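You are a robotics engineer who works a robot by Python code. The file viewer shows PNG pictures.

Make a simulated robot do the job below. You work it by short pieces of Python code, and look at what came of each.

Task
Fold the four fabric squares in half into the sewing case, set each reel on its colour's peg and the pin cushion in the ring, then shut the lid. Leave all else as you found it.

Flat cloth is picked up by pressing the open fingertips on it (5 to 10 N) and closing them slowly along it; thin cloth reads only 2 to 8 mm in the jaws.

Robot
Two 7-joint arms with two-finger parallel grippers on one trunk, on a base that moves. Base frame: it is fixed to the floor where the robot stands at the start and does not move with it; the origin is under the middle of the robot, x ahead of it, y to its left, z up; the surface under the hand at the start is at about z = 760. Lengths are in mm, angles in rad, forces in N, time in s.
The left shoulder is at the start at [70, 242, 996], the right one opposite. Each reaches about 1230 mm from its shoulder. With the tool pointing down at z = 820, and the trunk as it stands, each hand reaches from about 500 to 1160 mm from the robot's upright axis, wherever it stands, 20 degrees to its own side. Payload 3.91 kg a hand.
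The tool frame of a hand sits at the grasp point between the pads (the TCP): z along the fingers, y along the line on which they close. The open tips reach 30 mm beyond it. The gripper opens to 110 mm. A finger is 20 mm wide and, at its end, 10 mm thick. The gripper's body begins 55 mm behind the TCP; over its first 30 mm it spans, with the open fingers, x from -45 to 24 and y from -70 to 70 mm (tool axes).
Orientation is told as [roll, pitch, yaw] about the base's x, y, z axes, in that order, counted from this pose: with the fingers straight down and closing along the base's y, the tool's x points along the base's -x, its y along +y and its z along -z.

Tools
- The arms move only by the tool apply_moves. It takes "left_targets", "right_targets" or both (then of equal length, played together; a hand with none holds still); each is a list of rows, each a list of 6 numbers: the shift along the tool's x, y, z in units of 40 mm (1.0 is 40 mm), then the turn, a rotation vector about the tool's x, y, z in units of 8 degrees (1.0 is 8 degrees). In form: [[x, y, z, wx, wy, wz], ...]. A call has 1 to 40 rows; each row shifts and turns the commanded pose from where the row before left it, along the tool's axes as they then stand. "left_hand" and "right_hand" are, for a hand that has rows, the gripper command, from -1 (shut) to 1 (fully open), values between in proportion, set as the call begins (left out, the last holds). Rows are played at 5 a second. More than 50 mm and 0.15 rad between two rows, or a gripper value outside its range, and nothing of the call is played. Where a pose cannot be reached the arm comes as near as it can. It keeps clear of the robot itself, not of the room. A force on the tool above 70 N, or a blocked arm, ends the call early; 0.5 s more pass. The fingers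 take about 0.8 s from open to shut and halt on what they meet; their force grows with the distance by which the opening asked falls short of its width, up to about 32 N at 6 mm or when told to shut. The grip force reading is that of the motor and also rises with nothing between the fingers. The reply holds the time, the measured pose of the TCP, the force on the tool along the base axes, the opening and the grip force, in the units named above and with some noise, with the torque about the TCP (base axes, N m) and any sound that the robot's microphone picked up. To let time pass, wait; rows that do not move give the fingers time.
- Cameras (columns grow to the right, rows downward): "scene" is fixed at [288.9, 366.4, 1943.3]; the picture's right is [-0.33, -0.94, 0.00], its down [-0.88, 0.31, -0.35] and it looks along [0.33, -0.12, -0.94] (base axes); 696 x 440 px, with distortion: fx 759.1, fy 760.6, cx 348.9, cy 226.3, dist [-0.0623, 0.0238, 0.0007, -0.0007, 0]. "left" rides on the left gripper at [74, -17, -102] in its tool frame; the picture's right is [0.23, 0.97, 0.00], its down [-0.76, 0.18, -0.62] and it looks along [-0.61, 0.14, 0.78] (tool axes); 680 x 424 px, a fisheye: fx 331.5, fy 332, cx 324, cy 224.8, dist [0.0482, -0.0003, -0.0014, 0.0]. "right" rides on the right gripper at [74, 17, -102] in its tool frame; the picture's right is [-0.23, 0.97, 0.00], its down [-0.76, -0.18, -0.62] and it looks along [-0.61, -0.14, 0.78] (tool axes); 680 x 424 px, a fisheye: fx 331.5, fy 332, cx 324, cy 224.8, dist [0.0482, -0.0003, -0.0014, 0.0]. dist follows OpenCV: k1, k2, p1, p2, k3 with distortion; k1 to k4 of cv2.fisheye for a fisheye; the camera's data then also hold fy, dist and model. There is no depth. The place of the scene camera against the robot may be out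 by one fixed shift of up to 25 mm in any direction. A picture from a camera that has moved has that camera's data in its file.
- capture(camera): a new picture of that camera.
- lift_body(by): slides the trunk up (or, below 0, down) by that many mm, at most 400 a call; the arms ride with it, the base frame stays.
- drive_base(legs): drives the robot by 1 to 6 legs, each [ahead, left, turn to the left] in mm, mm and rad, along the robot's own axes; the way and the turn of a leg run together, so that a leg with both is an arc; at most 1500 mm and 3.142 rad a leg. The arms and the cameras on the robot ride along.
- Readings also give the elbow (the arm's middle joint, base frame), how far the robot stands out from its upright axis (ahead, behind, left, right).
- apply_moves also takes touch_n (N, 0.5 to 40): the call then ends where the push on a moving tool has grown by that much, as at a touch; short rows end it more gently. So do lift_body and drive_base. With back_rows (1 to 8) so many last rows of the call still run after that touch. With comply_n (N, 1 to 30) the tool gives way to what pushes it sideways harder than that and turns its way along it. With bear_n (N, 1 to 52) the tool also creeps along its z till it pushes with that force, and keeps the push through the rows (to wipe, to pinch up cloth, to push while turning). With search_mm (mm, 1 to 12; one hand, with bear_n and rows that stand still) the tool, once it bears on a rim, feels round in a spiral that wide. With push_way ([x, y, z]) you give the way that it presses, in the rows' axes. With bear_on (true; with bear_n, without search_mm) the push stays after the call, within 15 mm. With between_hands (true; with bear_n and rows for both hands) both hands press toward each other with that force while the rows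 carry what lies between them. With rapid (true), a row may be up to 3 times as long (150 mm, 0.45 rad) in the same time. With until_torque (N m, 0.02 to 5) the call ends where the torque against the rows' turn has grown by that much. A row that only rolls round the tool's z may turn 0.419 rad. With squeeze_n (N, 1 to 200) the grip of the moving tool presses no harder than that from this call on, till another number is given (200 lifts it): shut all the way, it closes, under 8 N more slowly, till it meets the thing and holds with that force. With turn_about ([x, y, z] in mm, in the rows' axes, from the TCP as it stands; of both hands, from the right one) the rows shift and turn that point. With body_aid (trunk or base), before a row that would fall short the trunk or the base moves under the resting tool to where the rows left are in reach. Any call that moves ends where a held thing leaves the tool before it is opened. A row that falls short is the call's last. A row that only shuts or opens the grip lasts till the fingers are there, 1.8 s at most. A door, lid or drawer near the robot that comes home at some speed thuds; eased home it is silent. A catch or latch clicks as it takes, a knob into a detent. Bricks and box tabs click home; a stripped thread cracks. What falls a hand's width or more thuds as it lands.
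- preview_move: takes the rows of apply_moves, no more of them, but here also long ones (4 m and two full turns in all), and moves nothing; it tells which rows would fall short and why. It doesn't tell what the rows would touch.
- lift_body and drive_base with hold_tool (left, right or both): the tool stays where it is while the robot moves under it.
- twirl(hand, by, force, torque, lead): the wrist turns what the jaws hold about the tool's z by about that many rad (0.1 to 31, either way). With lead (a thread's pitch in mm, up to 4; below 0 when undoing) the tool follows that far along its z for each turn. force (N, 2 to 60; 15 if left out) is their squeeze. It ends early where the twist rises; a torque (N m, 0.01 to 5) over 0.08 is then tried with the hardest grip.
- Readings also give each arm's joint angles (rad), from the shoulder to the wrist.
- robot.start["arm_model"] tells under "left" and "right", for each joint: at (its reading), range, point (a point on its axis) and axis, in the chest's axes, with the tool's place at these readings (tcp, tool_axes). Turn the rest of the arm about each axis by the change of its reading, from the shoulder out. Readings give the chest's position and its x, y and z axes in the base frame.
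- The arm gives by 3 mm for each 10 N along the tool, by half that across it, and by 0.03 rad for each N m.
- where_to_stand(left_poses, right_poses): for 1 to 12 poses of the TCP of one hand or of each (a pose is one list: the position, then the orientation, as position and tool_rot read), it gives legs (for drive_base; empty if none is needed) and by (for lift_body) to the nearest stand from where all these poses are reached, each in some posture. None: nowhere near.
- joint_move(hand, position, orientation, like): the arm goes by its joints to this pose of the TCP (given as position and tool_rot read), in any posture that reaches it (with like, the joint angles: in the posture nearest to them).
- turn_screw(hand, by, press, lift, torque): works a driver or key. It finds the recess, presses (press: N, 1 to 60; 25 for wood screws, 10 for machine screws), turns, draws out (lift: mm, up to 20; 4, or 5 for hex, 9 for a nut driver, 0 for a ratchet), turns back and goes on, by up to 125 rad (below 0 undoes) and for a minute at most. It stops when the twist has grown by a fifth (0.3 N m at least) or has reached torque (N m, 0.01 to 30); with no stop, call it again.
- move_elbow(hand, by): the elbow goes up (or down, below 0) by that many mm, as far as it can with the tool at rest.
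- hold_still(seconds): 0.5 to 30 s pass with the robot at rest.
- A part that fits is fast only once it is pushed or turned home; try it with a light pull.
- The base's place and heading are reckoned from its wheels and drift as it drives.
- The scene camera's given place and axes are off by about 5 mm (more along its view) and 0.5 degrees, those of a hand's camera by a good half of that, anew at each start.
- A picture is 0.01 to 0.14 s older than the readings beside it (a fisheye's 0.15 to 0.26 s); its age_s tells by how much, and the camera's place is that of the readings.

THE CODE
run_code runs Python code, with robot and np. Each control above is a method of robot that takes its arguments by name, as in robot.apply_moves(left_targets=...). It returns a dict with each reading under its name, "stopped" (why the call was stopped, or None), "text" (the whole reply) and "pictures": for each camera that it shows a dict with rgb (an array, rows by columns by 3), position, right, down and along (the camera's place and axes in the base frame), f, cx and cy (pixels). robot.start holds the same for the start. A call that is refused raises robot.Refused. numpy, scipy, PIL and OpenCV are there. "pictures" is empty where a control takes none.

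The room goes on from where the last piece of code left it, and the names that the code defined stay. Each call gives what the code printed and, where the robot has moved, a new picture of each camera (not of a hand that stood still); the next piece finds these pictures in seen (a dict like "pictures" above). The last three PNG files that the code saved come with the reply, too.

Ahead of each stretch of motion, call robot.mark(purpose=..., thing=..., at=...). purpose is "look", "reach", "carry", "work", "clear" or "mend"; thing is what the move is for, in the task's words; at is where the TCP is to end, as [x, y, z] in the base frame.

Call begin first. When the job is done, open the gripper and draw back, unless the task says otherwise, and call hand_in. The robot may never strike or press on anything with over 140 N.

Request:
begin()

```text
The code runs in /workdir/runs/start0.
time: 0.0
left_position: [644.4, 624.8, 919.4]
left_tool_rot: [0.0, 0.002, 0.0]
left_force: [0.0, 0.0, 0.0]
left_torque: [0.0, 0.0, 0.0]
left_finger_gap: 110.0
left_grip_force: 0.1
left_joint angles: [2.091, 1.443, -1.908, 1.84, 1.674, -1.721, 0.393]
left_elbow: [166.0, 775.0, 1037.0]
right_position: [767.8, 67.7, 928.8]
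right_tool_rot: [-0.003, 0.0, 0.002]
right_force: [0.0, 0.0, 0.0]
right_torque: [0.0, 0.0, 0.0]
right_finger_gap: 110.0
right_grip_force: 0.1
right_joint angles: [1.672, 0.363, -1.459, 1.641, 1.667, -1.709, 1.288]
right_elbow: [585.0, -400.0, 1053.0]
trunk travel left (down, up): [-441.0, 499.0]
robot x, y, heading: [-2.6, 2.5, -0.0]
stands out: [820.0, 270.0, 860.0, 480.0]
chest position: [8.8, 4.1, 995.6]
chest axes: [[1.0, -0.0002, -0.0088], [0.0002, 1.0, -0.0042], [0.0088, 0.0042, 1.0]]
at 0 s; pictures: scene, right, left
```

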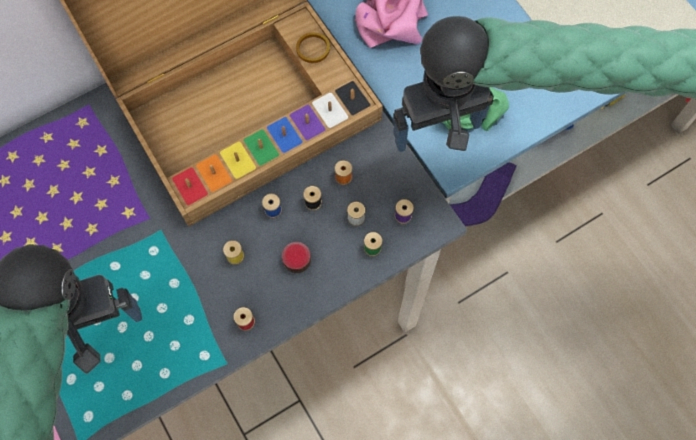

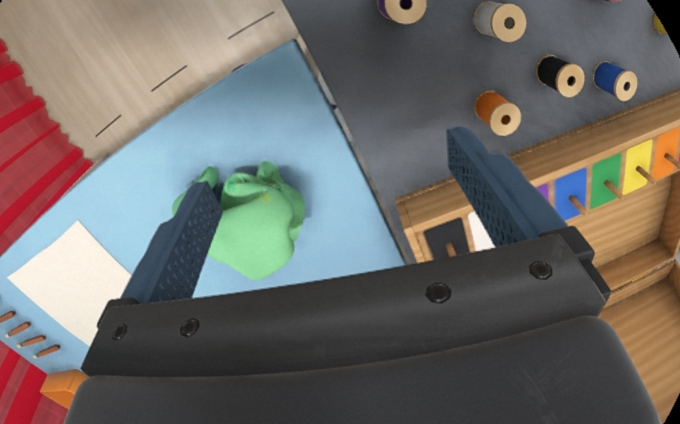

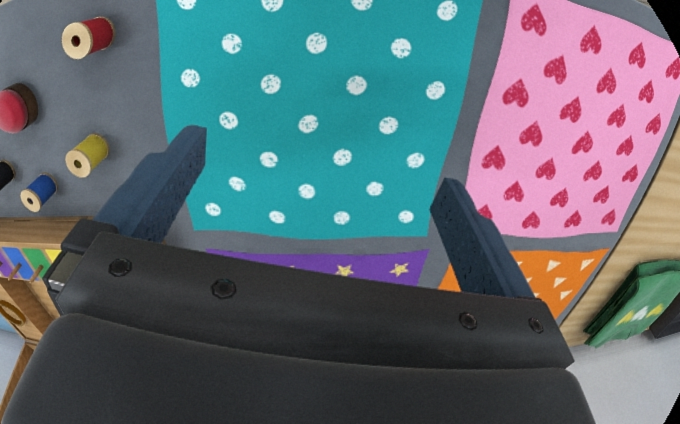

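```python
import numpy as np, cv2, json
from PIL import Image
print(robot.start.keys())
for k,v in robot.start.items():
    if k not in ('pictures','text'): print(k, v)
for k,p in robot.start['pictures'].items():
    print(k, {a:(b if a!='rgb' else b.shape) for a,b in p.items()})
    Image.fromarray(p['rgb']).resize((p['rgb'].shape[1]*2,p['rgb'].shape[0]*2),Image.LANCZOS).save(f'{k}0.png')
print([m for m in dir(robot) if not m.startswith('_')])
```

```text
dict_keys(['stopped', 'text', 'time', 'left_position', 'left_tool_rot', 'left_force', 'left_torque', 'left_finger_gap', 'left_grip_force', 'left_joint angles', 'left_elbow', 'right_position', 'right_tool_rot', 'right_force', 'right_torque', 'right_finger_gap', 'right_grip_force', 'right_joint angles', 'right_elbow', 'trunk travel left (down, up)', 'robot x, y, heading', 'stands out', 'chest position', 'chest axes', 'pictures', 'arm_model'])
stopped None
time 0.0
left_position [644.4, 624.8, 919.4]
left_tool_rot [0.0, 0.002, 0.0]
left_force [0.0, 0.0, 0.0]
left_torque [0.0, 0.0, 0.0]
left_finger_gap 110.0
left_grip_force 0.1
left_joint angles [2.091, 1.443, -1.908, 1.84, 1.674, -1.721, 0.393]
left_elbow [166.0, 775.0, 1037.0]
right_position [767.8, 67.7, 928.8]
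right_tool_rot [-0.003, 0.0, 0.002]
right_force [0.0, 0.0, 0.0]
right_torque [0.0, 0.0, 0.0]
right_finger_gap 110.0
right_grip_force 0.1
right_joint angles [1.672, 0.363, -1.459, 1.641, 1.667, -1.709, 1.288]
right_elbow [585.0, -400.0, 1053.0]
trunk travel left (down, up) [-441.0, 499.0]
robot x, y, heading [-2.6, 2.5, -0.0]
stands out [820.0, 270.0, 860.0, 480.0]
chest position [8.8, 4.1, 995.6]
chest axes [[1.0, -0.0002, -0.0088], [0.0002, 1.0, -0.0042], [0.0088, 0.0042, 1.0]]
arm_model {'left': {'at': [2.09108, 1.44409, -1.90834, 1.83888, 1.67342, -1.72107, 0.392], 'range': [[-1.15192, 2.96706], [-0.40143, 2.56563], [-2.56563, 2.56563], [0.03491, 2.51327], [-2.86234, 2.86234], [-2.00713, 2.00713], [-3.00197, 3.00197]], 'point': [[61.2, 151.7, 1.9], [61.2, 238.3, 2.3], [78.9, 399.2, 13.3], [156.4, 770.2, 45.9], [315.5, 744.1, 76.0], [624.9, 615.6, 130.8], [625.8, 616.1, 75.8]], 'axis': [[0.0, -1.0, -0.0042], [-0.5048, -0.0036, 0.8632], [-0.1091, -0.9917, -0.0679], [0.1927, 0.046, -0.9802], [-0.9114, 0.3784, -0.1614], [-0.3813, -0.9243, -0.0138], [-0.0162, -0.0082, 0.9998]], 'slides': [False, False, False, False, False, False, False], 'tcp': [628.0, 617.2, -59.2], 'tool_axes': [[-0.9999, -0.0006, -0.0162], [-0.0007, 1.0, 0.0082], [0.0162, 0.0082, -0.9998]]}, 'right': {'at': [1.6715, 0.36338, -1.45857, 1.64061, 1.66714, -1.7085, 1.2877], 'range': [[-1.15192, 2.96706], [-0.40143, 2.56563], [-2.56563, 2.56563], [0.03491, 2.51327], [-2.86234, 2.86234], [-2.00713, 2.00713], [-3.00197, 3.00197]], 'point': [[61.2, -160.0, 0.6], [61.2, -246.7, 0.3], [212.0, -304.4, 16.6], [576.3, -404.6, 60.5], [655.2, -263.5, 88.0], [747.9, 59.3, 137.7], [748.9, 59.5, 82.7]], 'axis': [[0.0, -1.0, -0.0042], [0.1094, 0.0041, -0.994], [0.9291, -0.3558, 0.1007], [-0.1483, -0.1088, 0.9829], [0.2731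, 0.9508, 0.1464], [0.9603, -0.2784, 0.0162], [0.0182, 0.0044, -0.9998]], 'slides': [False, False, False, False, False, False, False], 'tcp': [751.3, 60.1, -52.3], 'tool_axes': [[-0.9998, -0.001, -0.0182], [-0.0011, 1.0, 0.0044], [0.0182, 0.0044, -0.9998]]}}
scene {'position': array([ 288.9,  366.4, 1943.3]), 'right': array([-0.3276, -0.9448,  0.    ]), 'down': array([-0.8847,  0.3067, -0.351 ]), 'along': array([ 0.3316, -0.115 , -0.9364]), 'f': 759.1, 'cx': 348.9, 'cy': 226.3, 'fy': 760.6, 'dist': array([-0.0623,  0.0238,  0.0007, -0.0007,  0.    ]), 'model': 'radial', 'age_s': 0.129, 'rgb': (440, 696, 3)}
right {'position': array([ 693. ,   84.7, 1032.2]), 'right': array([ 0.2267,  0.9739, -0.0025]), 'down': array([ 0.7612, -0.1755,  0.6243]), 'along': array([ 0.6077, -0.1435, -0.7811]), 'f': 331.5, 'cx': 324.0, 'cy': 224.8, 'fy': 332.0, 'dist': array([ 0.0482, -0.0003, -0.0014,  0.    ]), 'model': 'fisheye', 'age_s': 0.212, 'rgb': (424, 680, 3)}
left {'position': array([ 570.8,  607.6, 1022.3]), 'right': array([-0.2275,  0.9737,  0.0011]), 'down': array([0.7623, 0.1774, 0.6225]), 'along': array([ 0.6059,  0.1425, -0.7826]), 'f': 331.5, 'cx': 324.0, 'cy': 224.8, 'fy': 332.0, 'dist': array([ 0.0482, -0.0003, -0.0014,  0.    ]), 'model': 'fisheye', 'age_s': 0.19, 'rgb': (424, 680, 3)}
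['Refused', 'start']
at 0 s; pictures: scene0.png, right0.png, left0.png
```

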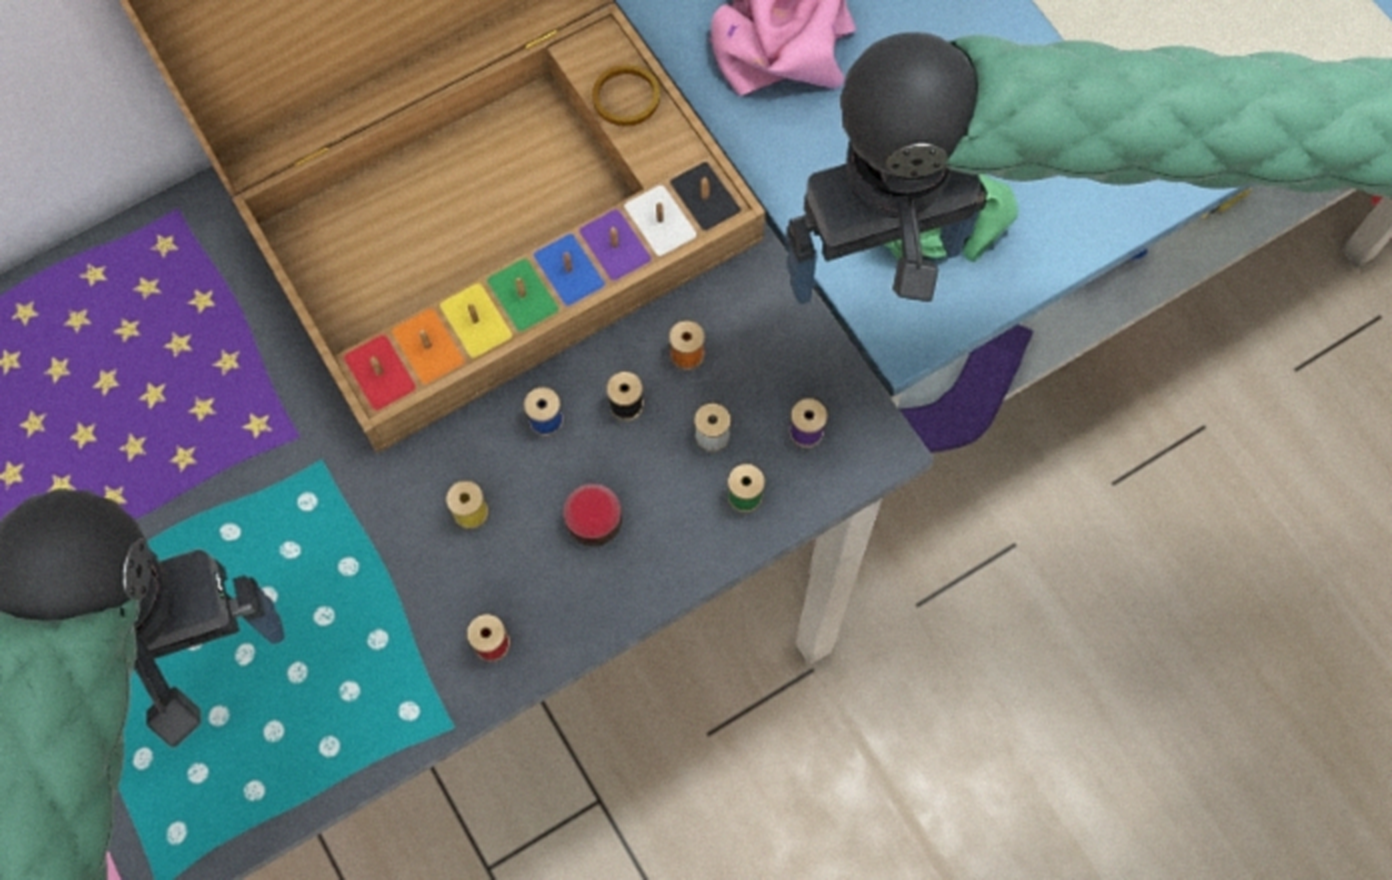

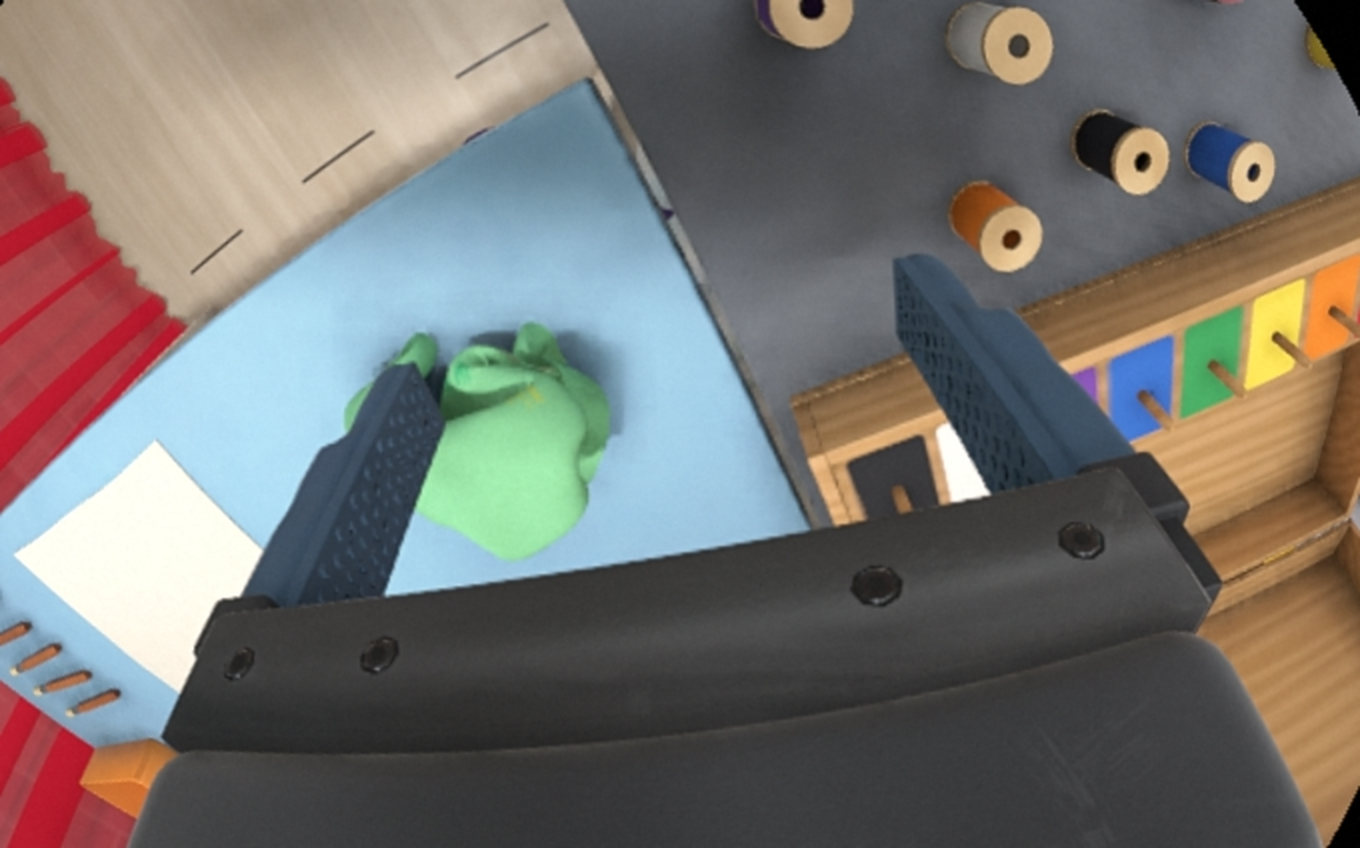

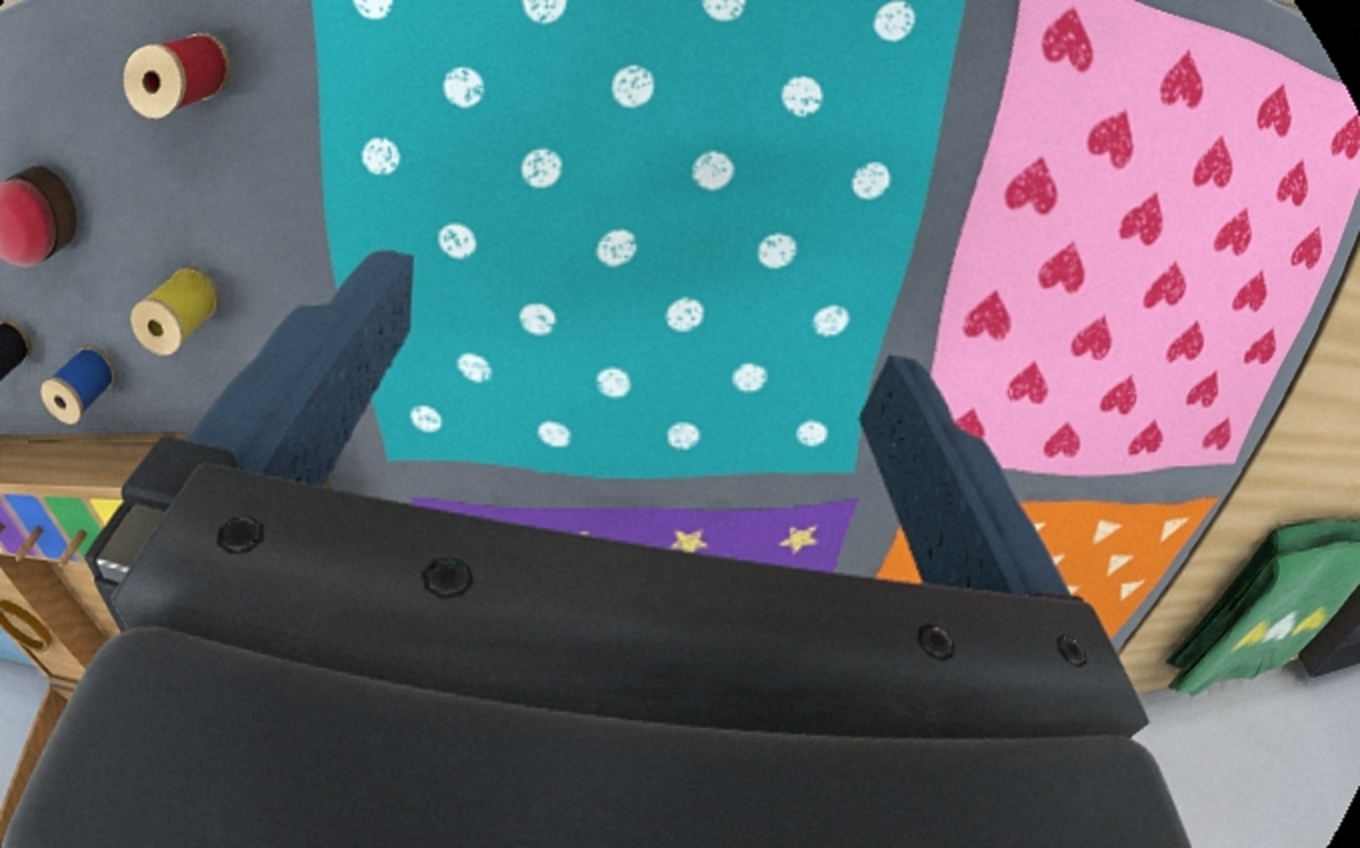

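```python
from scipy.spatial.transform import Rotation as Rot
from scipy.optimize import least_squares
def camR(p): return np.stack([p['right'],p['down'],p['along']],1).astype(float)  # cam->base
def Kof(p): return np.array([[p['f'],0,p['cx']],[0,p.get('fy',p['f']),p['cy']],[0,0,1.]])
def proj(p,P):
    P=np.atleast_2d(np.array(P,float)); c=(P-np.array(p['position']))@camR(p)
    d=np.array(p['dist'],float)
    if p['model']=='fisheye':
        r=np.hypot(c[:,0],c[:,1]); th=np.arctan2(r,c[:,2])
        td=th*(1+d[0]*th**2+d[1]*th**4+d[2]*th**6+d[3]*th**8)
        s=td/np.maximum(r,1e-9); x=c[:,0]*s; y=c[:,1]*s
    else:
        x0=c[:,0]/c[:,2]; y0=c[:,1]/c[:,2]; r2=x0*x0+y0*y0
        k=1+d[0]*r2+d[1]*r2**2+d[4]*r2**3
        x=x0*k+2*d[2]*x0*y0+d[3]*(r2+2*x0*x0); y=y0*k+d[2]*(r2+2*y0*y0)+2*d[3]*x0*y0
    return np.stack([p['f']*x+p['cx'],p['fy']*y+p['cy']],1)
def ray(p,uv):
    uv=np.atleast_2d(np.array(uv,float)); d=np.array(p['dist'],float)
    if p['model']=='fisheye':
        x=(uv[:,0]-p['cx'])/p['f']; y=(uv[:,1]-p['cy'])/p['fy']; td=np.hypot(x,y); th=td.copy()
        for _ in range(20): th=td/(1+d[0]*th**2+d[1]*th**4+d[2]*th**6+d[3]*th**8)
        s=np.sin(th)/np.maximum(td,1e-9); c=np.stack([x*s,y*s,np.cos(th)],1)
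    else:
        n=cv2.undistortPoints(uv.reshape(-1,1,2),Kof(p),d).reshape(-1,2); c=np.c_[n,np.ones(len(n))]
    v=c@camR(p).T
    return v/np.linalg.norm(v,axis=1,keepdims=True)
def hit(p,uv,z):
    v=ray(p,uv); o=np.array(p['position'],float); t=(z-o[2])/v[:,2]
    return o+v*t[:,None]
def tri(obs):
    A=np.zeros((3,3)); b=np.zeros(3)
    for p,uv in obs:
        v=ray(p,uv)[0]; M=np.eye(3)-np.outer(v,v); A+=M; b+=M@np.array(p['position'],float)
    X=np.linalg.solve(A,b)
    res=[np.linalg.norm((np.eye(3)-np.outer(ray(p,uv)[0],ray(p,uv)[0]))@(X-np.array(p['position']))) for p,uv in obs]
    return X,np.round(res,1)
def ortho(p,z,xr,yr,s=1.0,grid=50,name=None):
    # picture: up = +x, left = +y
    xs=np.arange(xr[1],xr[0],-1/s); ys=np.arange(yr[1],yr[0],-1/s)
    X,Y=np.meshgrid(xs,ys,indexing='ij')
    P=np.stack([X.ravel(),Y.ravel(),np.full(X.size,z)],1)
    uv=proj(p,P).astype(np.float32)
    im=cv2.remap(p['rgb'],uv[:,0].reshape(X.shape),uv[:,1].reshape(X.shape),cv2.INTER_CUBIC)
    im=np.ascontiguousarray(im)
    if grid:
        ov=im.copy()
        for x in range(int(np.ceil(xr[0]/grid))*grid,int(xr[1])+1,grid):
            r=int(round((xr[1]-x)*s)); cv2.line(ov,(0,r),(im.shape[1],r),(255,255,255),1)
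        for y in range(int(np.ceil(yr[0]/grid))*grid,int(yr[1])+1,grid):
            c=int(round((yr[1]-y)*s)); cv2.line(ov,(c,0),(c,im.shape[0]),(255,255,255),1)
        im=cv2.addWeighted(ov,0.3,im,0.7,0)
        for x in range(int(np.ceil(xr[0]/grid))*grid,int(xr[1])+1,grid):
            r=int(round((xr[1]-x)*s)); cv2.putText(im,str(x),(2,r-2),0,0.4,(255,255,0),1)
        for y in range(int(np.ceil(yr[0]/grid))*grid,int(yr[1])+1,grid):
            c=int(round((yr[1]-y)*s)); cv2.putText(im,str(y),(c+2,12),0,0.4,(255,255,0),1)
    if name: Image.fromarray(im).save(name)
    return im
def crop(p,box,k=4,name='crop.png',marks=None,tick=10):
    x0,y0,x1,y1=box
    im=cv2.resize(p['rgb'][y0:y1,x0:x1],None,fx=k,fy=k,interpolation=cv2.INTER_CUBIC)
    im=np.ascontiguousarray(im)
    if tick:
        for x in range((x0+tick-1)//tick*tick,x1,tick):
            c=int((x-x0+.5)*k); cv2.line(im,(c,0),(c,6),(255,255,0),1)
            if x%(2*tick)==0: cv2.putText(im,str(x),(c-10,18),0,0.38,(255,255,0),1)
        for y in range((y0+tick-1)//tick*tick,y1,tick):
            r=int((y-y0+.5)*k); cv2.line(im,(0,r),(6,r),(255,255,0),1)
            if y%(2*tick)==0: cv2.putText(im,str(y),(8,r+4),0,0.38,(255,255,0),1)
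    if marks is not None:
        for u,v in marks:
            cv2.drawMarker(im,(int(round((u-x0+.5)*k-.5)),int(round((v-y0+.5)*k-.5))),(0,255,255),cv2.MARKER_CROSS,9,1)
    if name: Image.fromarray(im).save(name)
    return im
S0=robot.start['pictures']
ortho(S0['scene'],760,(400,1250),(-100,1000),1.2,name='o_scene.png')
ortho(S0['left'],760,(400,1250),(150,1250),1.2,name='o_left.png')
ortho(S0['right'],760,(400,1250),(-300,700),1.2,name='o_right.png');
```

```text
at 0 s; pictures: o_scene.png, o_left.png, o_right.png
```

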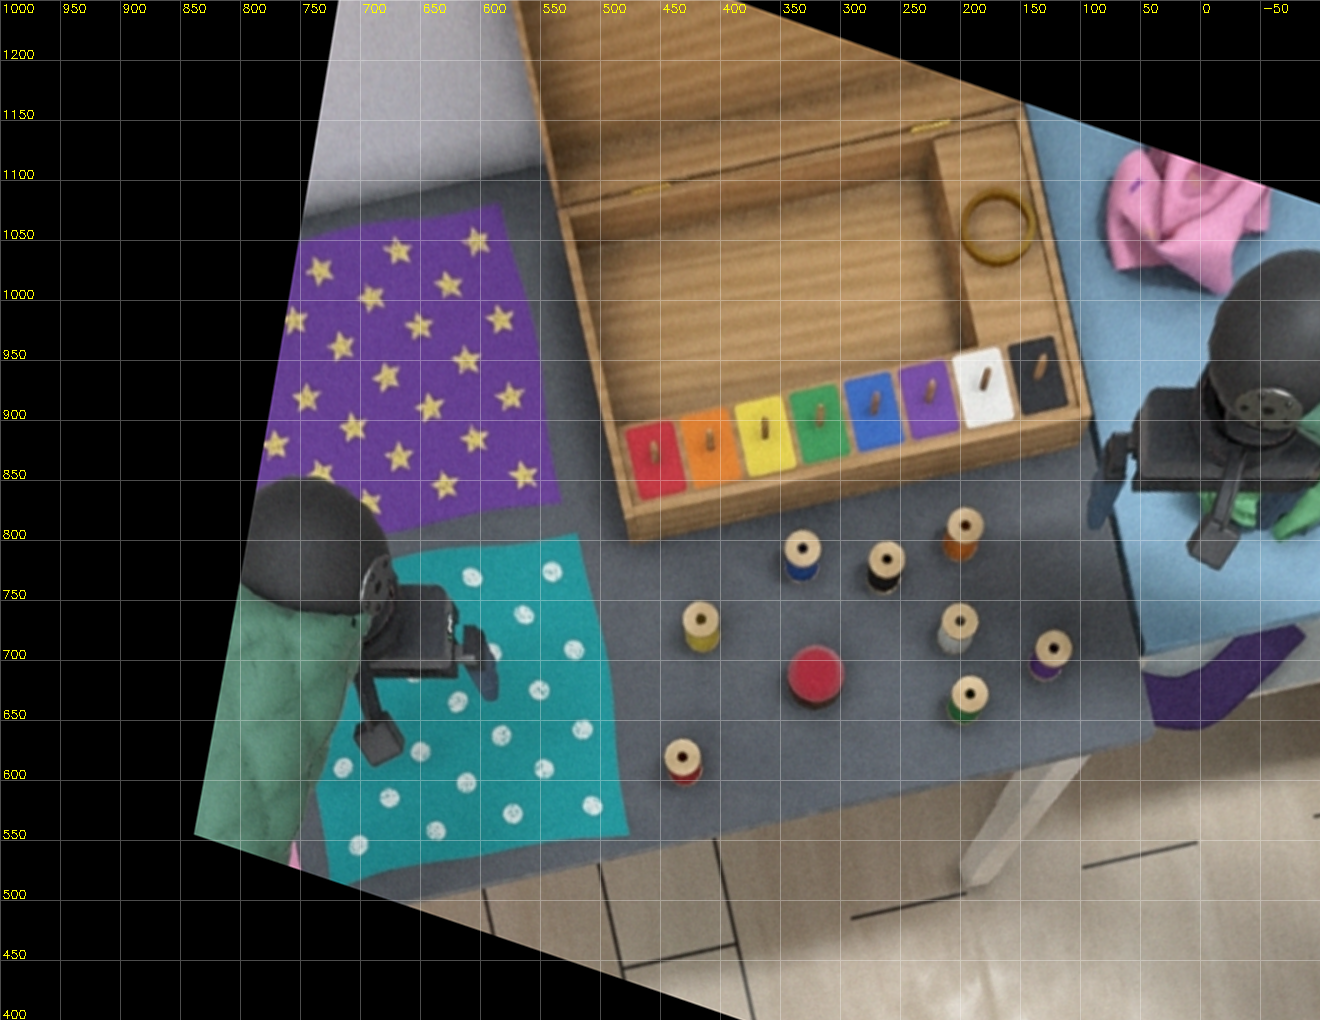

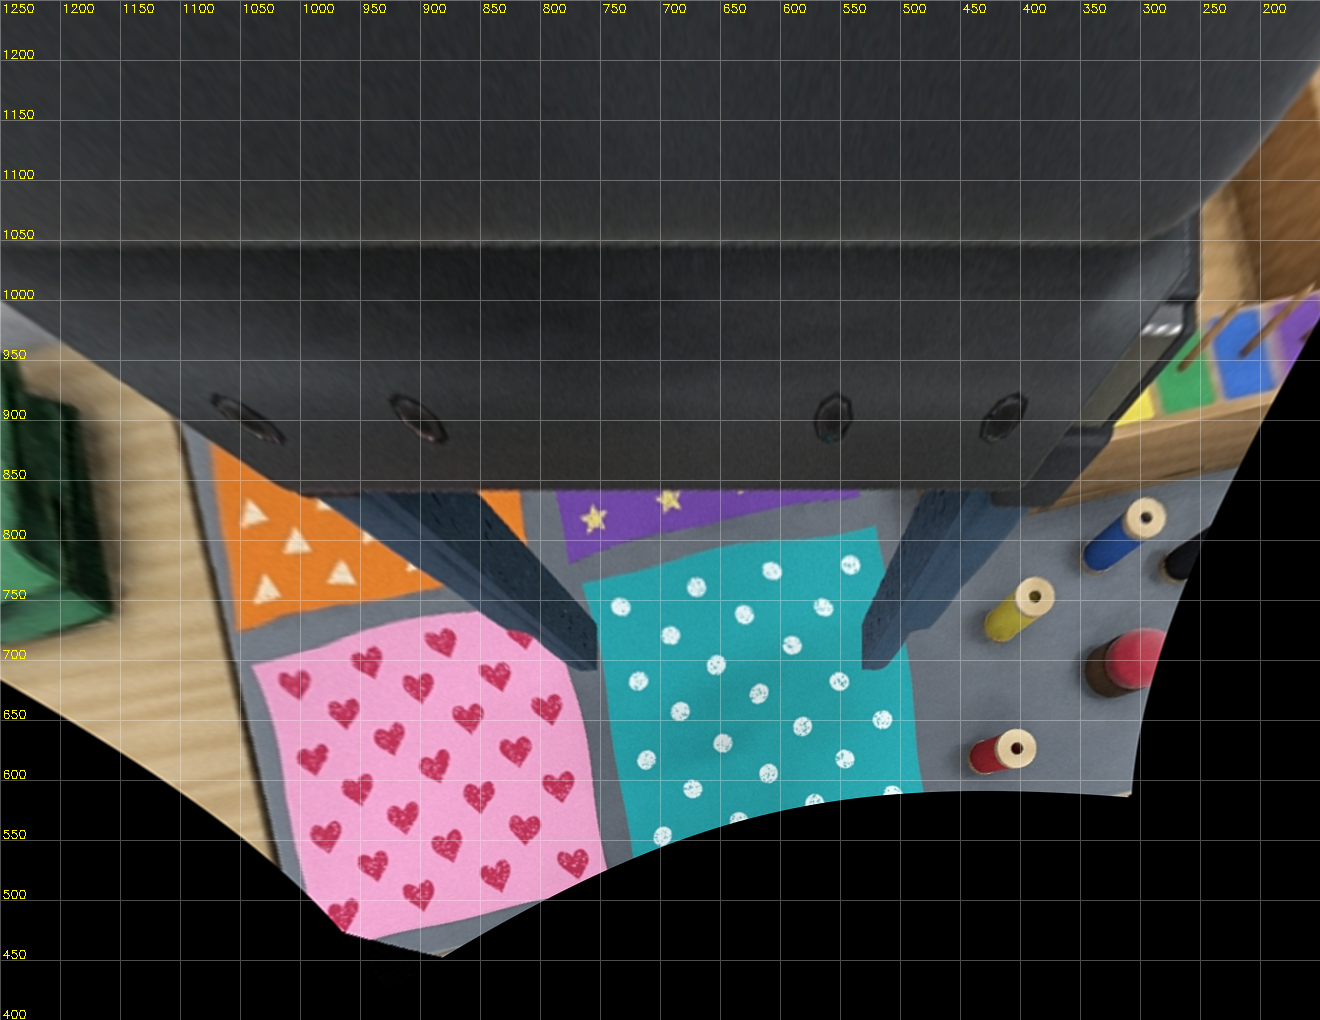

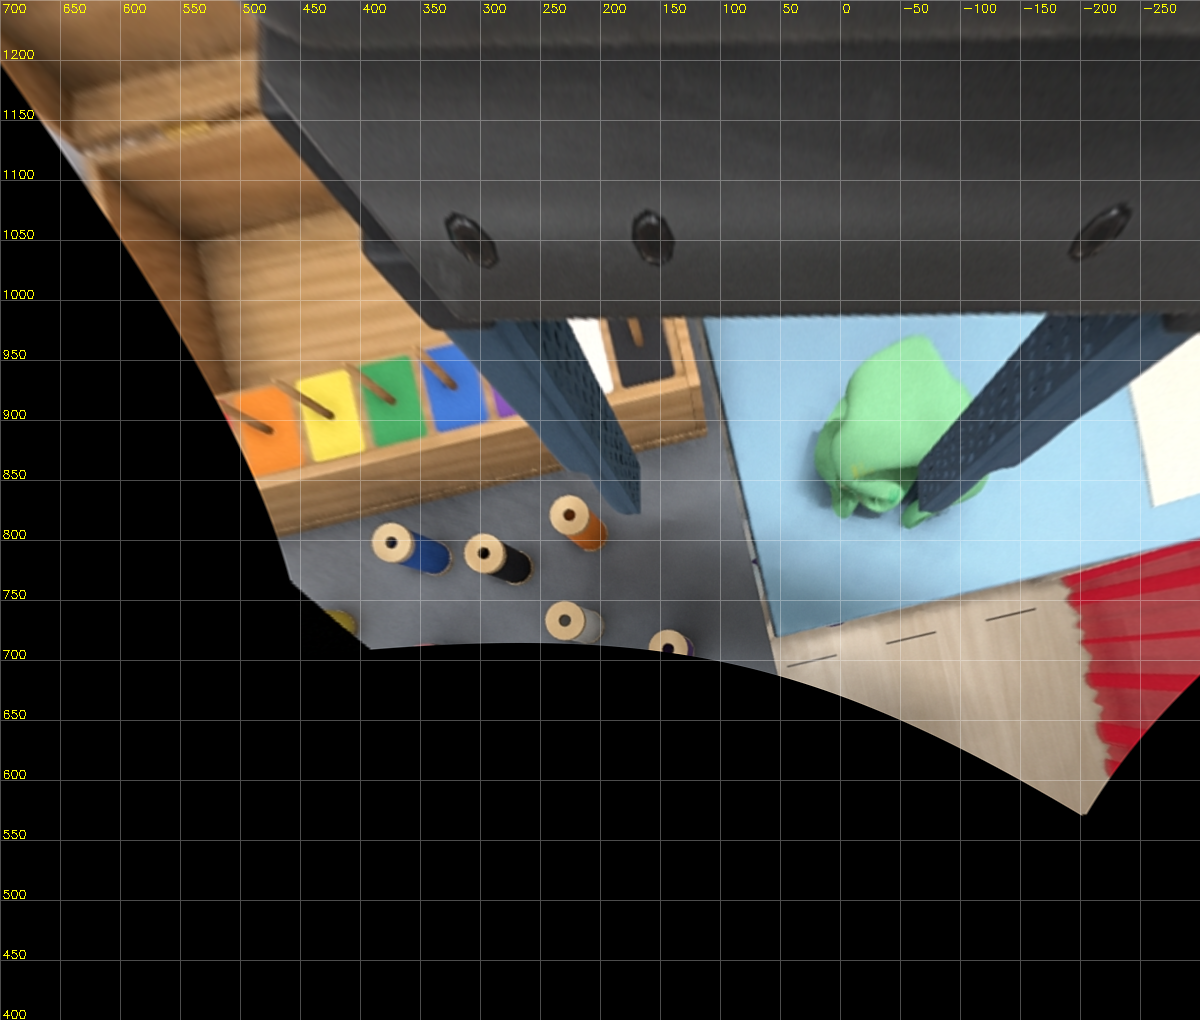

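```python
def avg(cam,n=6):
    ps=[robot.capture(camera=cam)['pictures'][cam] for _ in range(n)]
    p=dict(ps[-1]); p['rgb']=np.clip(np.mean([q['rgb'].astype(float) for q in ps],0)+.5,0,255).astype(np.uint8)
    for k in ('position','right','down','along'): p[k]=np.mean([q[k] for q in ps],0)
    return p
A0={c:avg(c) for c in ('scene','left','right')}
for c in A0: print(c,A0[c]['position'],A0[c]['along'])
crop(A0['scene'],(100,0,400,240),4,'c1.png')
crop(A0['right'],(380,0,680,330),4,'c2.png')
crop(A0['left'],(0,0,260,400),3,'c3.png');
```

```text
scene [ 288.9  366.4 1943.3] [ 0.3316 -0.115  -0.9364]
left [ 570.8  607.6 1022.3] [ 0.6059  0.1425 -0.7826]
right [ 693.    84.7 1032.2] [ 0.6077 -0.1435 -0.7811]
at 0 s; pictures: c1.png, c2.png, c3.png
```

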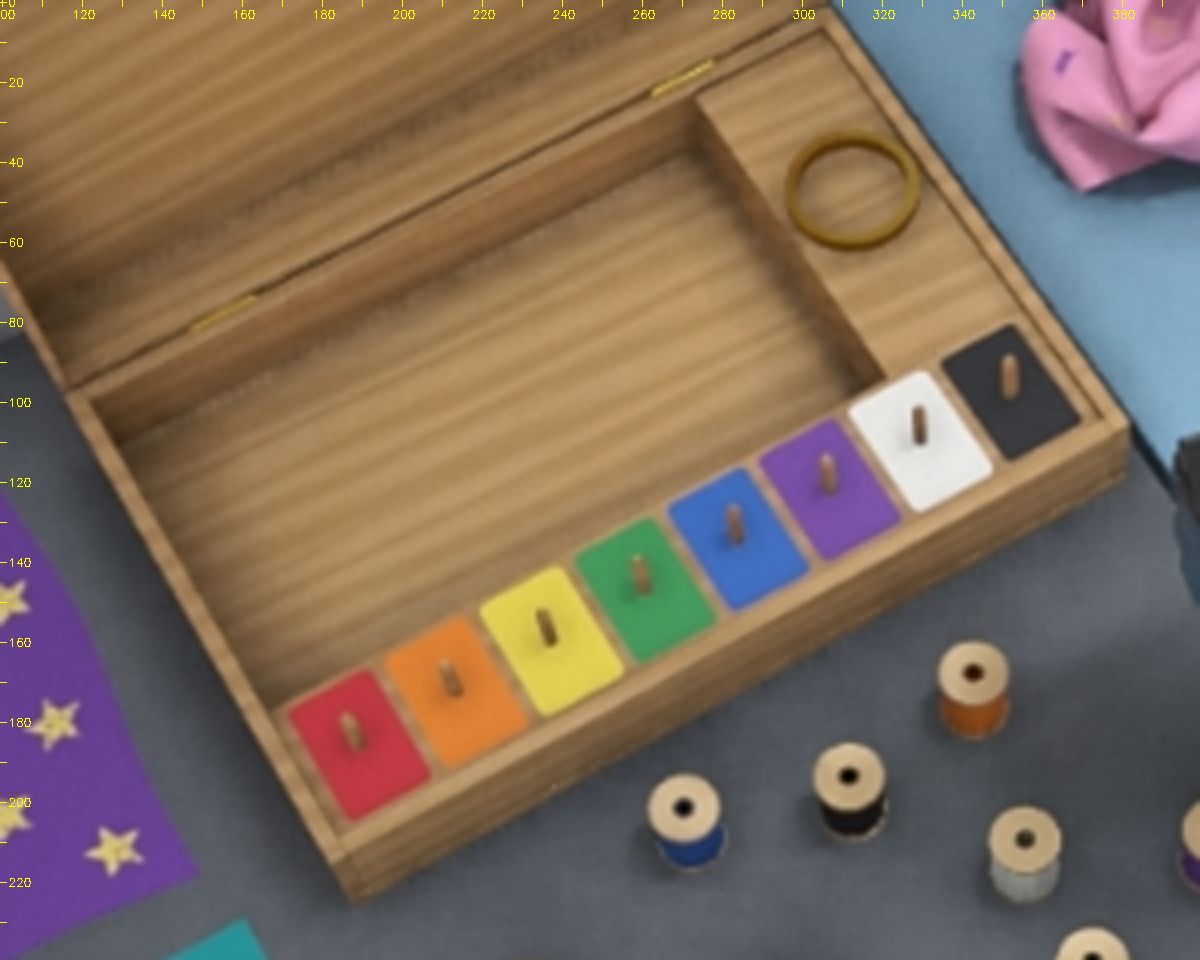

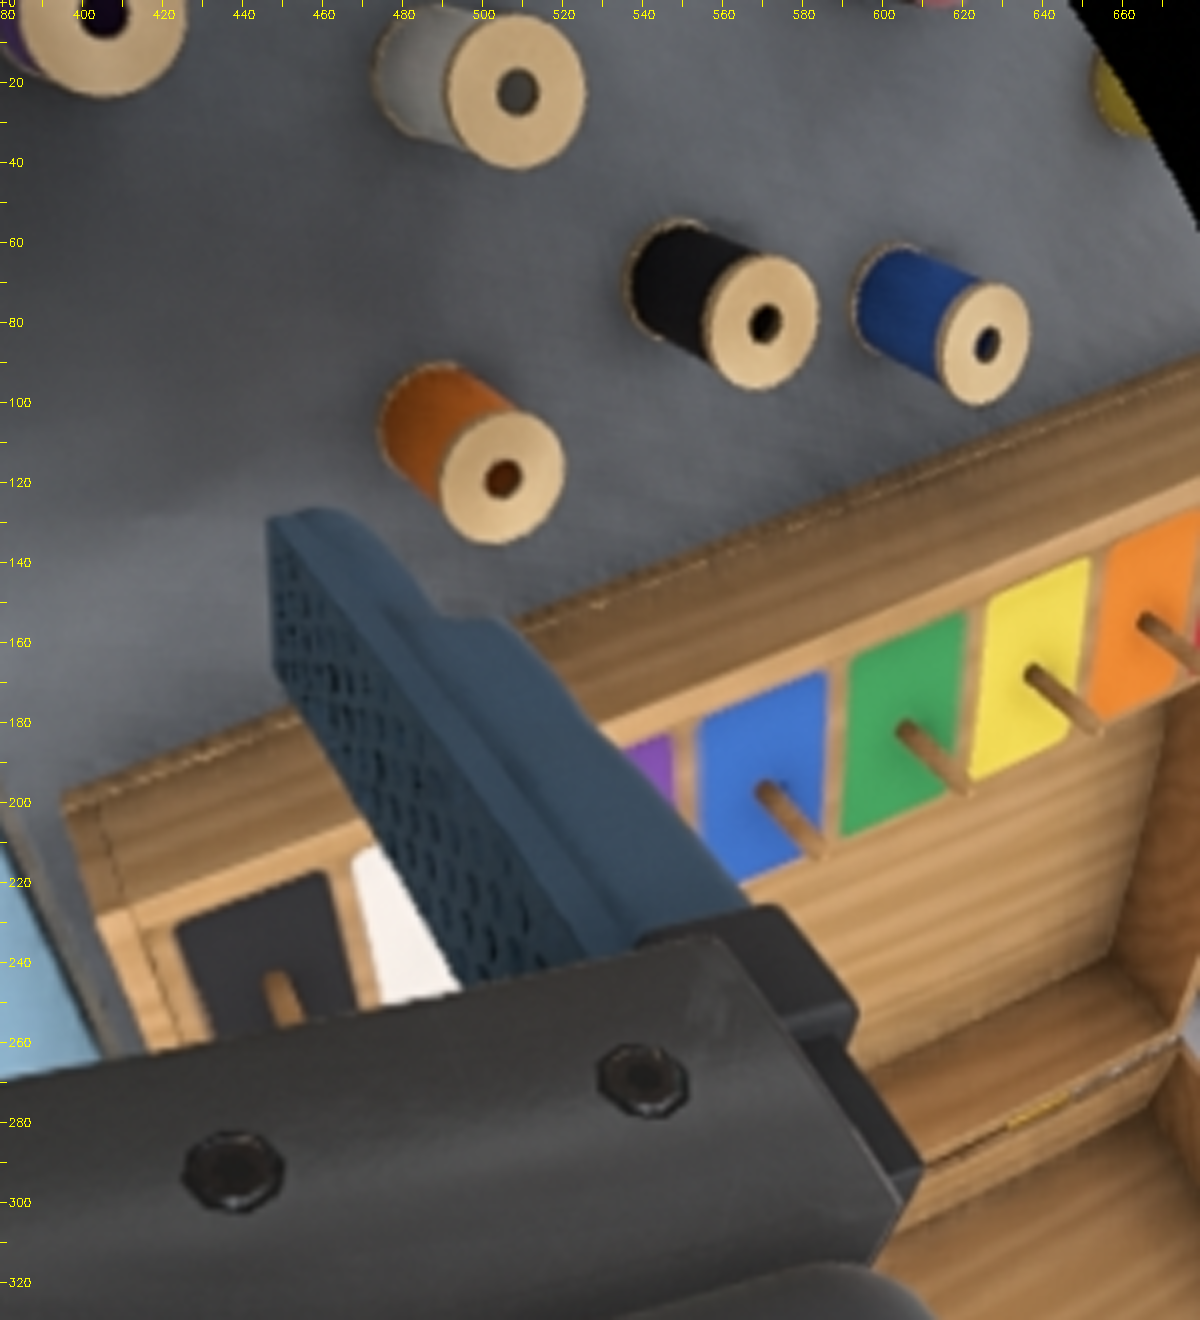

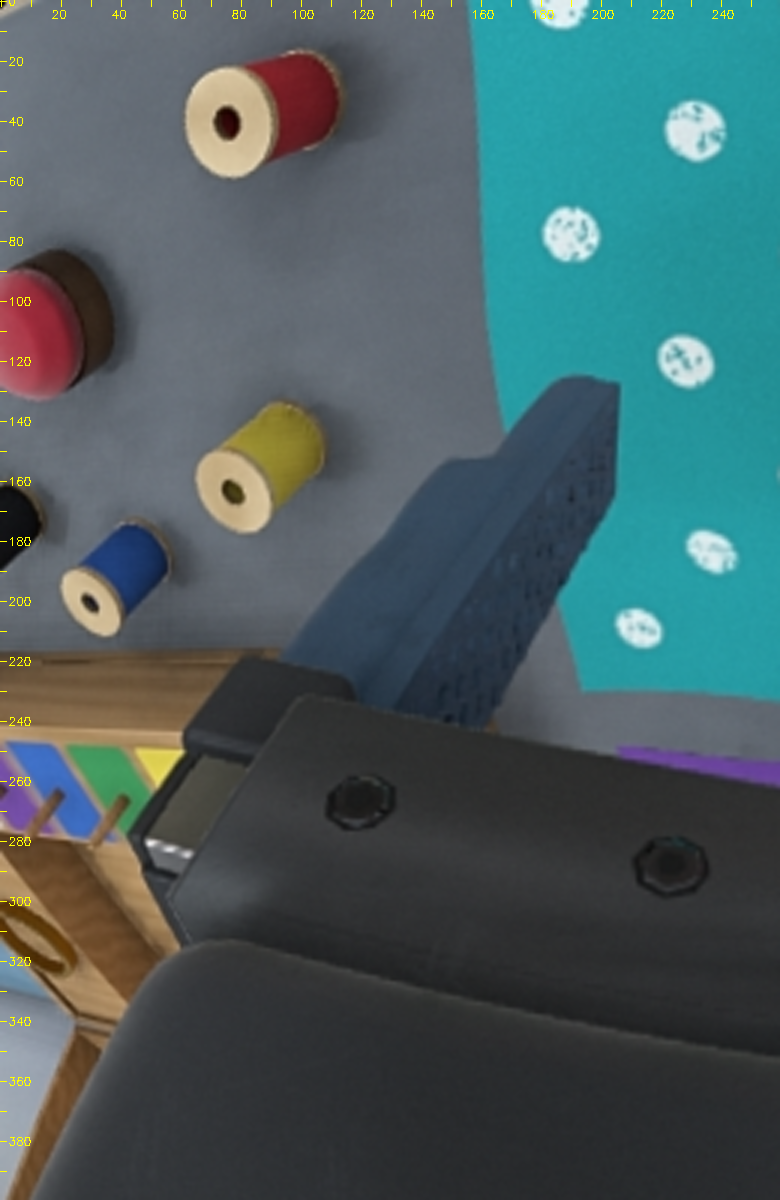

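```python
def c1(X,Y): return (100+X/4-.5,Y/4-.5)
def c2(X,Y): return (380+X/4-.5,Y/4-.5)
def c3(X,Y): return (X/3-.5,Y/3-.5)
def blob(p,uv,r,dark=True):
    u,v=uv; g=p['rgb'].astype(float).sum(2) if dark else p['rgb'][...,0].astype(float)
    for _ in range(3):
        yy,xx=np.mgrid[0:g.shape[0],0:g.shape[1]]; m=(xx-u)**2+(yy-v)**2<=r*r
        a=g[m]; lo,hi=a.min(),a.max(); w=(hi-a)/(hi-lo) if dark else (a-lo)/(hi-lo)
        w=np.clip((w-.35)/.3,0,1); u=(w*xx[m]).sum()/w.sum(); v=(w*yy[m]).sum()/w.sum()
    return (u,v)
sc,L,Rr=A0['scene'],A0['left'],A0['right']
obs={}
holes_s={'blue':c1(684,807),'black':c1(849,776),'orange':c1(973,673),'white':c1(1025,839),'purple':(404,207),'green':(372.5,240.5),'yellow':(232,248.5),'red':(242.5,316)}
for k,uv in holes_s.items(): obs['h_'+k]={'scene':blob(sc,uv,5)}
for k,uv in {'white':c2(517,91),'black':c2(765,323),'blue':c2(987,344),'orange':c2(504,479)}.items(): obs['h_'+k]['right']=blob(Rr,uv,8)
for k,uv in {'red':c3(227,123),'yellow':c3(233,491),'blue':c3(90,603)}.items(): obs['h_'+k]['left']=blob(L,uv,7 if k!='blue' else 5)
# teal dots
for i,uv in enumerate([(307/2,501/2),(230/2,531/2),(291/2,549/2),(348/2,566/2),(324/2,616/2),(378/2,638/2),(297/2,672/2),(349/2,690/2),(245/2,654/2),(218/2,716/2),(273/2,731/2),(198/2,773/2),(142/2,758/2)]):
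    s=blob(sc,uv,8,False); P=hit(sc,s,760)[0]+[7,3,0]; l=proj(L,P)[0]
    obs[f'd{i}']={'scene':s,'left':blob(L,l,15,False)}
obs['tealc']={'scene':c1(246,918),'left':c3(582,691)}
obs['purpc']={'scene':c1(200,875),'left':c3(616,747)}
obs['pb_blue']={'scene':c1(737,537),'right':c2(768,792),'left':c3(57,797)}
obs['pb_green']={'scene':c1(643,588),'right':c2(906,731),'left':c3(124,802)}
obs['pb_yellow']={'scene':c1(549,639),'right':c2(1034,674)}
obs['pb_orange']={'scene':c1(453,690),'right':c2(1148,623)}
obs['pb_black']={'scene':c1(1011,391),'right':c2(277,982)}
obs['pt_blue']={'scene':c1(734,507),'right':c2(822,856),'left':c3(28,835)}
obs['pt_green']={'scene':c1(639,558),'right':c2(970,792),'left':c3(93,847)}
obs['pt_yellow']={'scene':c1(543,610),'right':c2(1101,732)}
obs['FRtop']={'scene':c1(1130,422),'right':c2(97,915)}
obs['FRbot']={'scene':c1(1124,478),'right':c2(62,800)}
obs['BLfloor']={'scene':c1(118,445),'right':c2(1110,953)}
obs['BLtopin']={'scene':c1(88,399),'right':c2(1172,1030)}
def adj(p,x):
    q=dict(p); q['position']=np.array(p['position'])+x[:3]; R=Rot.from_rotvec(x[3:6]).as_matrix()@camR(p)
    q['right'],q['down'],q['along']=R[:,0],R[:,1],R[:,2]; return q
names=[k for k in obs if len(obs[k])>1]
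X0=np.array([tri([(A0[c],uv) for c,uv in obs[k].items()])[0] for k in names])
def f(x):
    cams={c:adj(A0[c],x[6*i:6*i+6]) for i,c in enumerate(('scene','left','right'))}
    X=x[18:-2].reshape(-1,3); r=[]
    for k,P in zip(names,X):
        w=1/0.4 if k[0] in 'hd' else 1/0.9
        for c,uv in obs[k].items(): r+=list((proj(cams[c],P)[0]-uv)*w)
        if k[0]=='d' or k in('tealc','purpc'): r.append((P[2]-x[-2]-1)/0.7)
        if k=='FRbot': r.append((P[2]-x[-2])/0.7)
        if k[0]=='h': r.append((P[2]-x[-1])/0.3)
    r+=list(x[:3]/15)+list(x[3:6]/0.007)
    for i in(1,2): r+=list(x[6*i:6*i+3]/2)+list(x[6*i+3:6*i+6]/0.004)
    r.append((x[-2]-760)/4)
    return np.array(r)
sol=least_squares(f,np.r_[np.zeros(18),X0.ravel(),760,795],x_scale='jac')
x=sol.x; print('cost',sol.cost,len(sol.fun)); print(np.round(x[:18].reshape(3,6),4)); print('table',x[-2],'reeltop',x[-1])
PT={k:P for k,P in zip(names,x[18:-2].reshape(-1,3))}
for k in PT: print(k,np.round(PT[k],1))
SCADJ=x[:6].copy(); CAM0={c:adj(A0[c],x[6*i:6*i+6]) for i,c in enumerate(('scene','left','right'))}
```

```text
cost 18.838289052026433 183
[[ 1.60862e+01 -4.81400e-01 -1.53393e+01 -0.00000e+00  1.80000e-03
   8.70000e-03]
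 [-6.79200e-01  5.15800e-01  1.92700e-01 -2.00000e-04 -2.30000e-03
  -6.00000e-04]
 [ 3.93200e-01 -5.07100e-01  6.98000e-02  1.20000e-03  4.00000e-04
  -3.10000e-03]]
table 760.0409971064272 reeltop 795.3617539457005
h_blue [785.8 336.7 795.3]
h_black [777.8 269.2 795.4]
h_orange [805.2 207.  795.4]
h_white [728.8 210.6 795.4]
h_yellow [728.7 417.2 795.4]
h_red [618.8 430.8 795.4]
d0 [779.4 541.8 760.8]
d1 [774.1 607.2 761. ]
d2 [743.7 564.3 760.9]
d3 [713.5 520.4 762. ]
d4 [682.1 551.5 760.9]
d5 [650.2 515.4 760.9]
d6 [644.7 582.1 761. ]
d7 [617.6 546.5 760.9]
d8 [671.9 618.  761. ]
d9 [630.8 648.3 761. ]
d10 [605.7 610.3 761. ]
d11 [592.6 673.2 761. ]
d12 [616.9 711.7 761. ]
tealc [811.7 521.  761. ]
purpc [836.2 533.9 761.1]
pb_blue [889.4 281.7 808. ]
pb_green [880.  324.8 806.8]
pb_yellow [870.  368.  806.4]
pb_orange [860.2 411.2 806.6]
pb_black [918.2 152.5 808.3]
pt_blue [889.9 281.5 831.9]
pt_green [880.1 324.8 832.6]
pt_yellow [869.4 366.8 833.9]
FRtop [887.5 110.6 808.2]
FRbot [889.  110.7 760.1]
BLfloor [1038.   521.3  769.5]
BLtopin [1039.7  522.8  809.7]
at 0 s; pictures: none, as the robot has not moved
```

```python
TH=0.2206
U=np.array([np.cos(TH),np.sin(TH),0]); V=np.array([-np.sin(TH),np.cos(TH),0]); Z=np.array([0,0,1.])
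RT=np.stack([U,V,Z],1)
def T2B(p): return np.array(p,float)@RT.T
def B2T(P): return np.array(P,float)@RT
def orthoT(p,z,ur,vr,s=1.0,grid=50,name=None):
    q=dict(p); q['position']=B2T(p['position'])
    for k in('right','down','along'): q[k]=B2T(p[k])
    return ortho(q,z,ur,vr,s,grid,name)
for k in PT: print(k,np.round(B2T(PT[k]),1))
SC=lambda p: adj(p,SCADJ)
sc=CAM0['scene']
for nm,uv,z in [('FLtop',c1(333,855),808),('FRtop',c1(1130,422),808),('BLtop',c1(68,396),808),('BRtop',c1(828,20),808),('compBR',c1(696,97),807),('compFR',c1(886,378),807),('compFL',c1(272,712),807),('floorBR',c1(697,143),768),('ring',c1(852,188),812),('FLbot',c1(355,903),760)]:
    print(nm,np.round(B2T(hit(sc,uv,z)[0]),1))
orthoT(sc,807,(850,1250),(-120,360),2.4,name='o1.png')
orthoT(sc,761,(600,1250),(-150,750),1.4,name='o2.png')
orthoT(CAM0['left'],761,(600,1150),(200,950),1.6,name='o3.png');
```

```text
h_blue [840.5 156.6 795.3]
h_black [817.8  92.5 795.4]
h_orange [831.   25.8 795.4]
h_white [757.2  46.  795.4]
h_yellow [802.4 247.7 795.4]
h_red [698.1 285.  795.4]
d0 [879.1 358.1 760.8]
d1 [888.2 423.1 761. ]
d2 [849.1 387.9 760.9]
d3 [810.1 351.7 762. ]
d4 [786.2 388.9 760.9]
d5 [747.2 360.7 760.9]
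d6 [756.4 426.9 761. ]
d7 [722.2 398.1 760.9]
d8 [790.9 456.  761. ]
d9 [757.4 494.6 761. ]
d10 [724.6 462.9 761. ]
d11 [725.5 527.2 761. ]
d12 [757.7 559.5 761. ]
tealc [906.  330.7 761. ]
purpc [932.8 338.  761.1]
pb_blue [929.5  80.3 808. ]
pb_green [929.8 124.3 806.8]
pb_yellow [929.4 168.8 806.4]
pb_orange [929.4 213.  806.6]
pb_black [929.3 -52.1 808.3]
pt_blue [930.   80.  831.9]
pt_green [929.9 124.4 832.6]
pt_yellow [928.6 167.7 833.9]
FRtop [890.2 -86.3 808.2]
FRbot [891.7 -86.5 760.1]
BLfloor [1126.9  281.5  769.5]
BLtopin [1128.9  282.6  809.7]
FLtop [890.1 287.1 808. ]
FRtop [890.8 -87.  808. ]
BLtop [1135.3  289.5  808. ]
BRtop [1132.5  -80.7  808. ]
compBR [1128.   -10.9  807. ]
compFR [962.5 -10.5 807. ]
compFL [959.1 280.3 807. ]
floorBR [1132.2   -9.7  768. ]
ring [1048.5  -44.3  812. ]
FLbot [888.4 288.8 760. ]
at 0 s; pictures: o1.png, o2.png, o3.png
```

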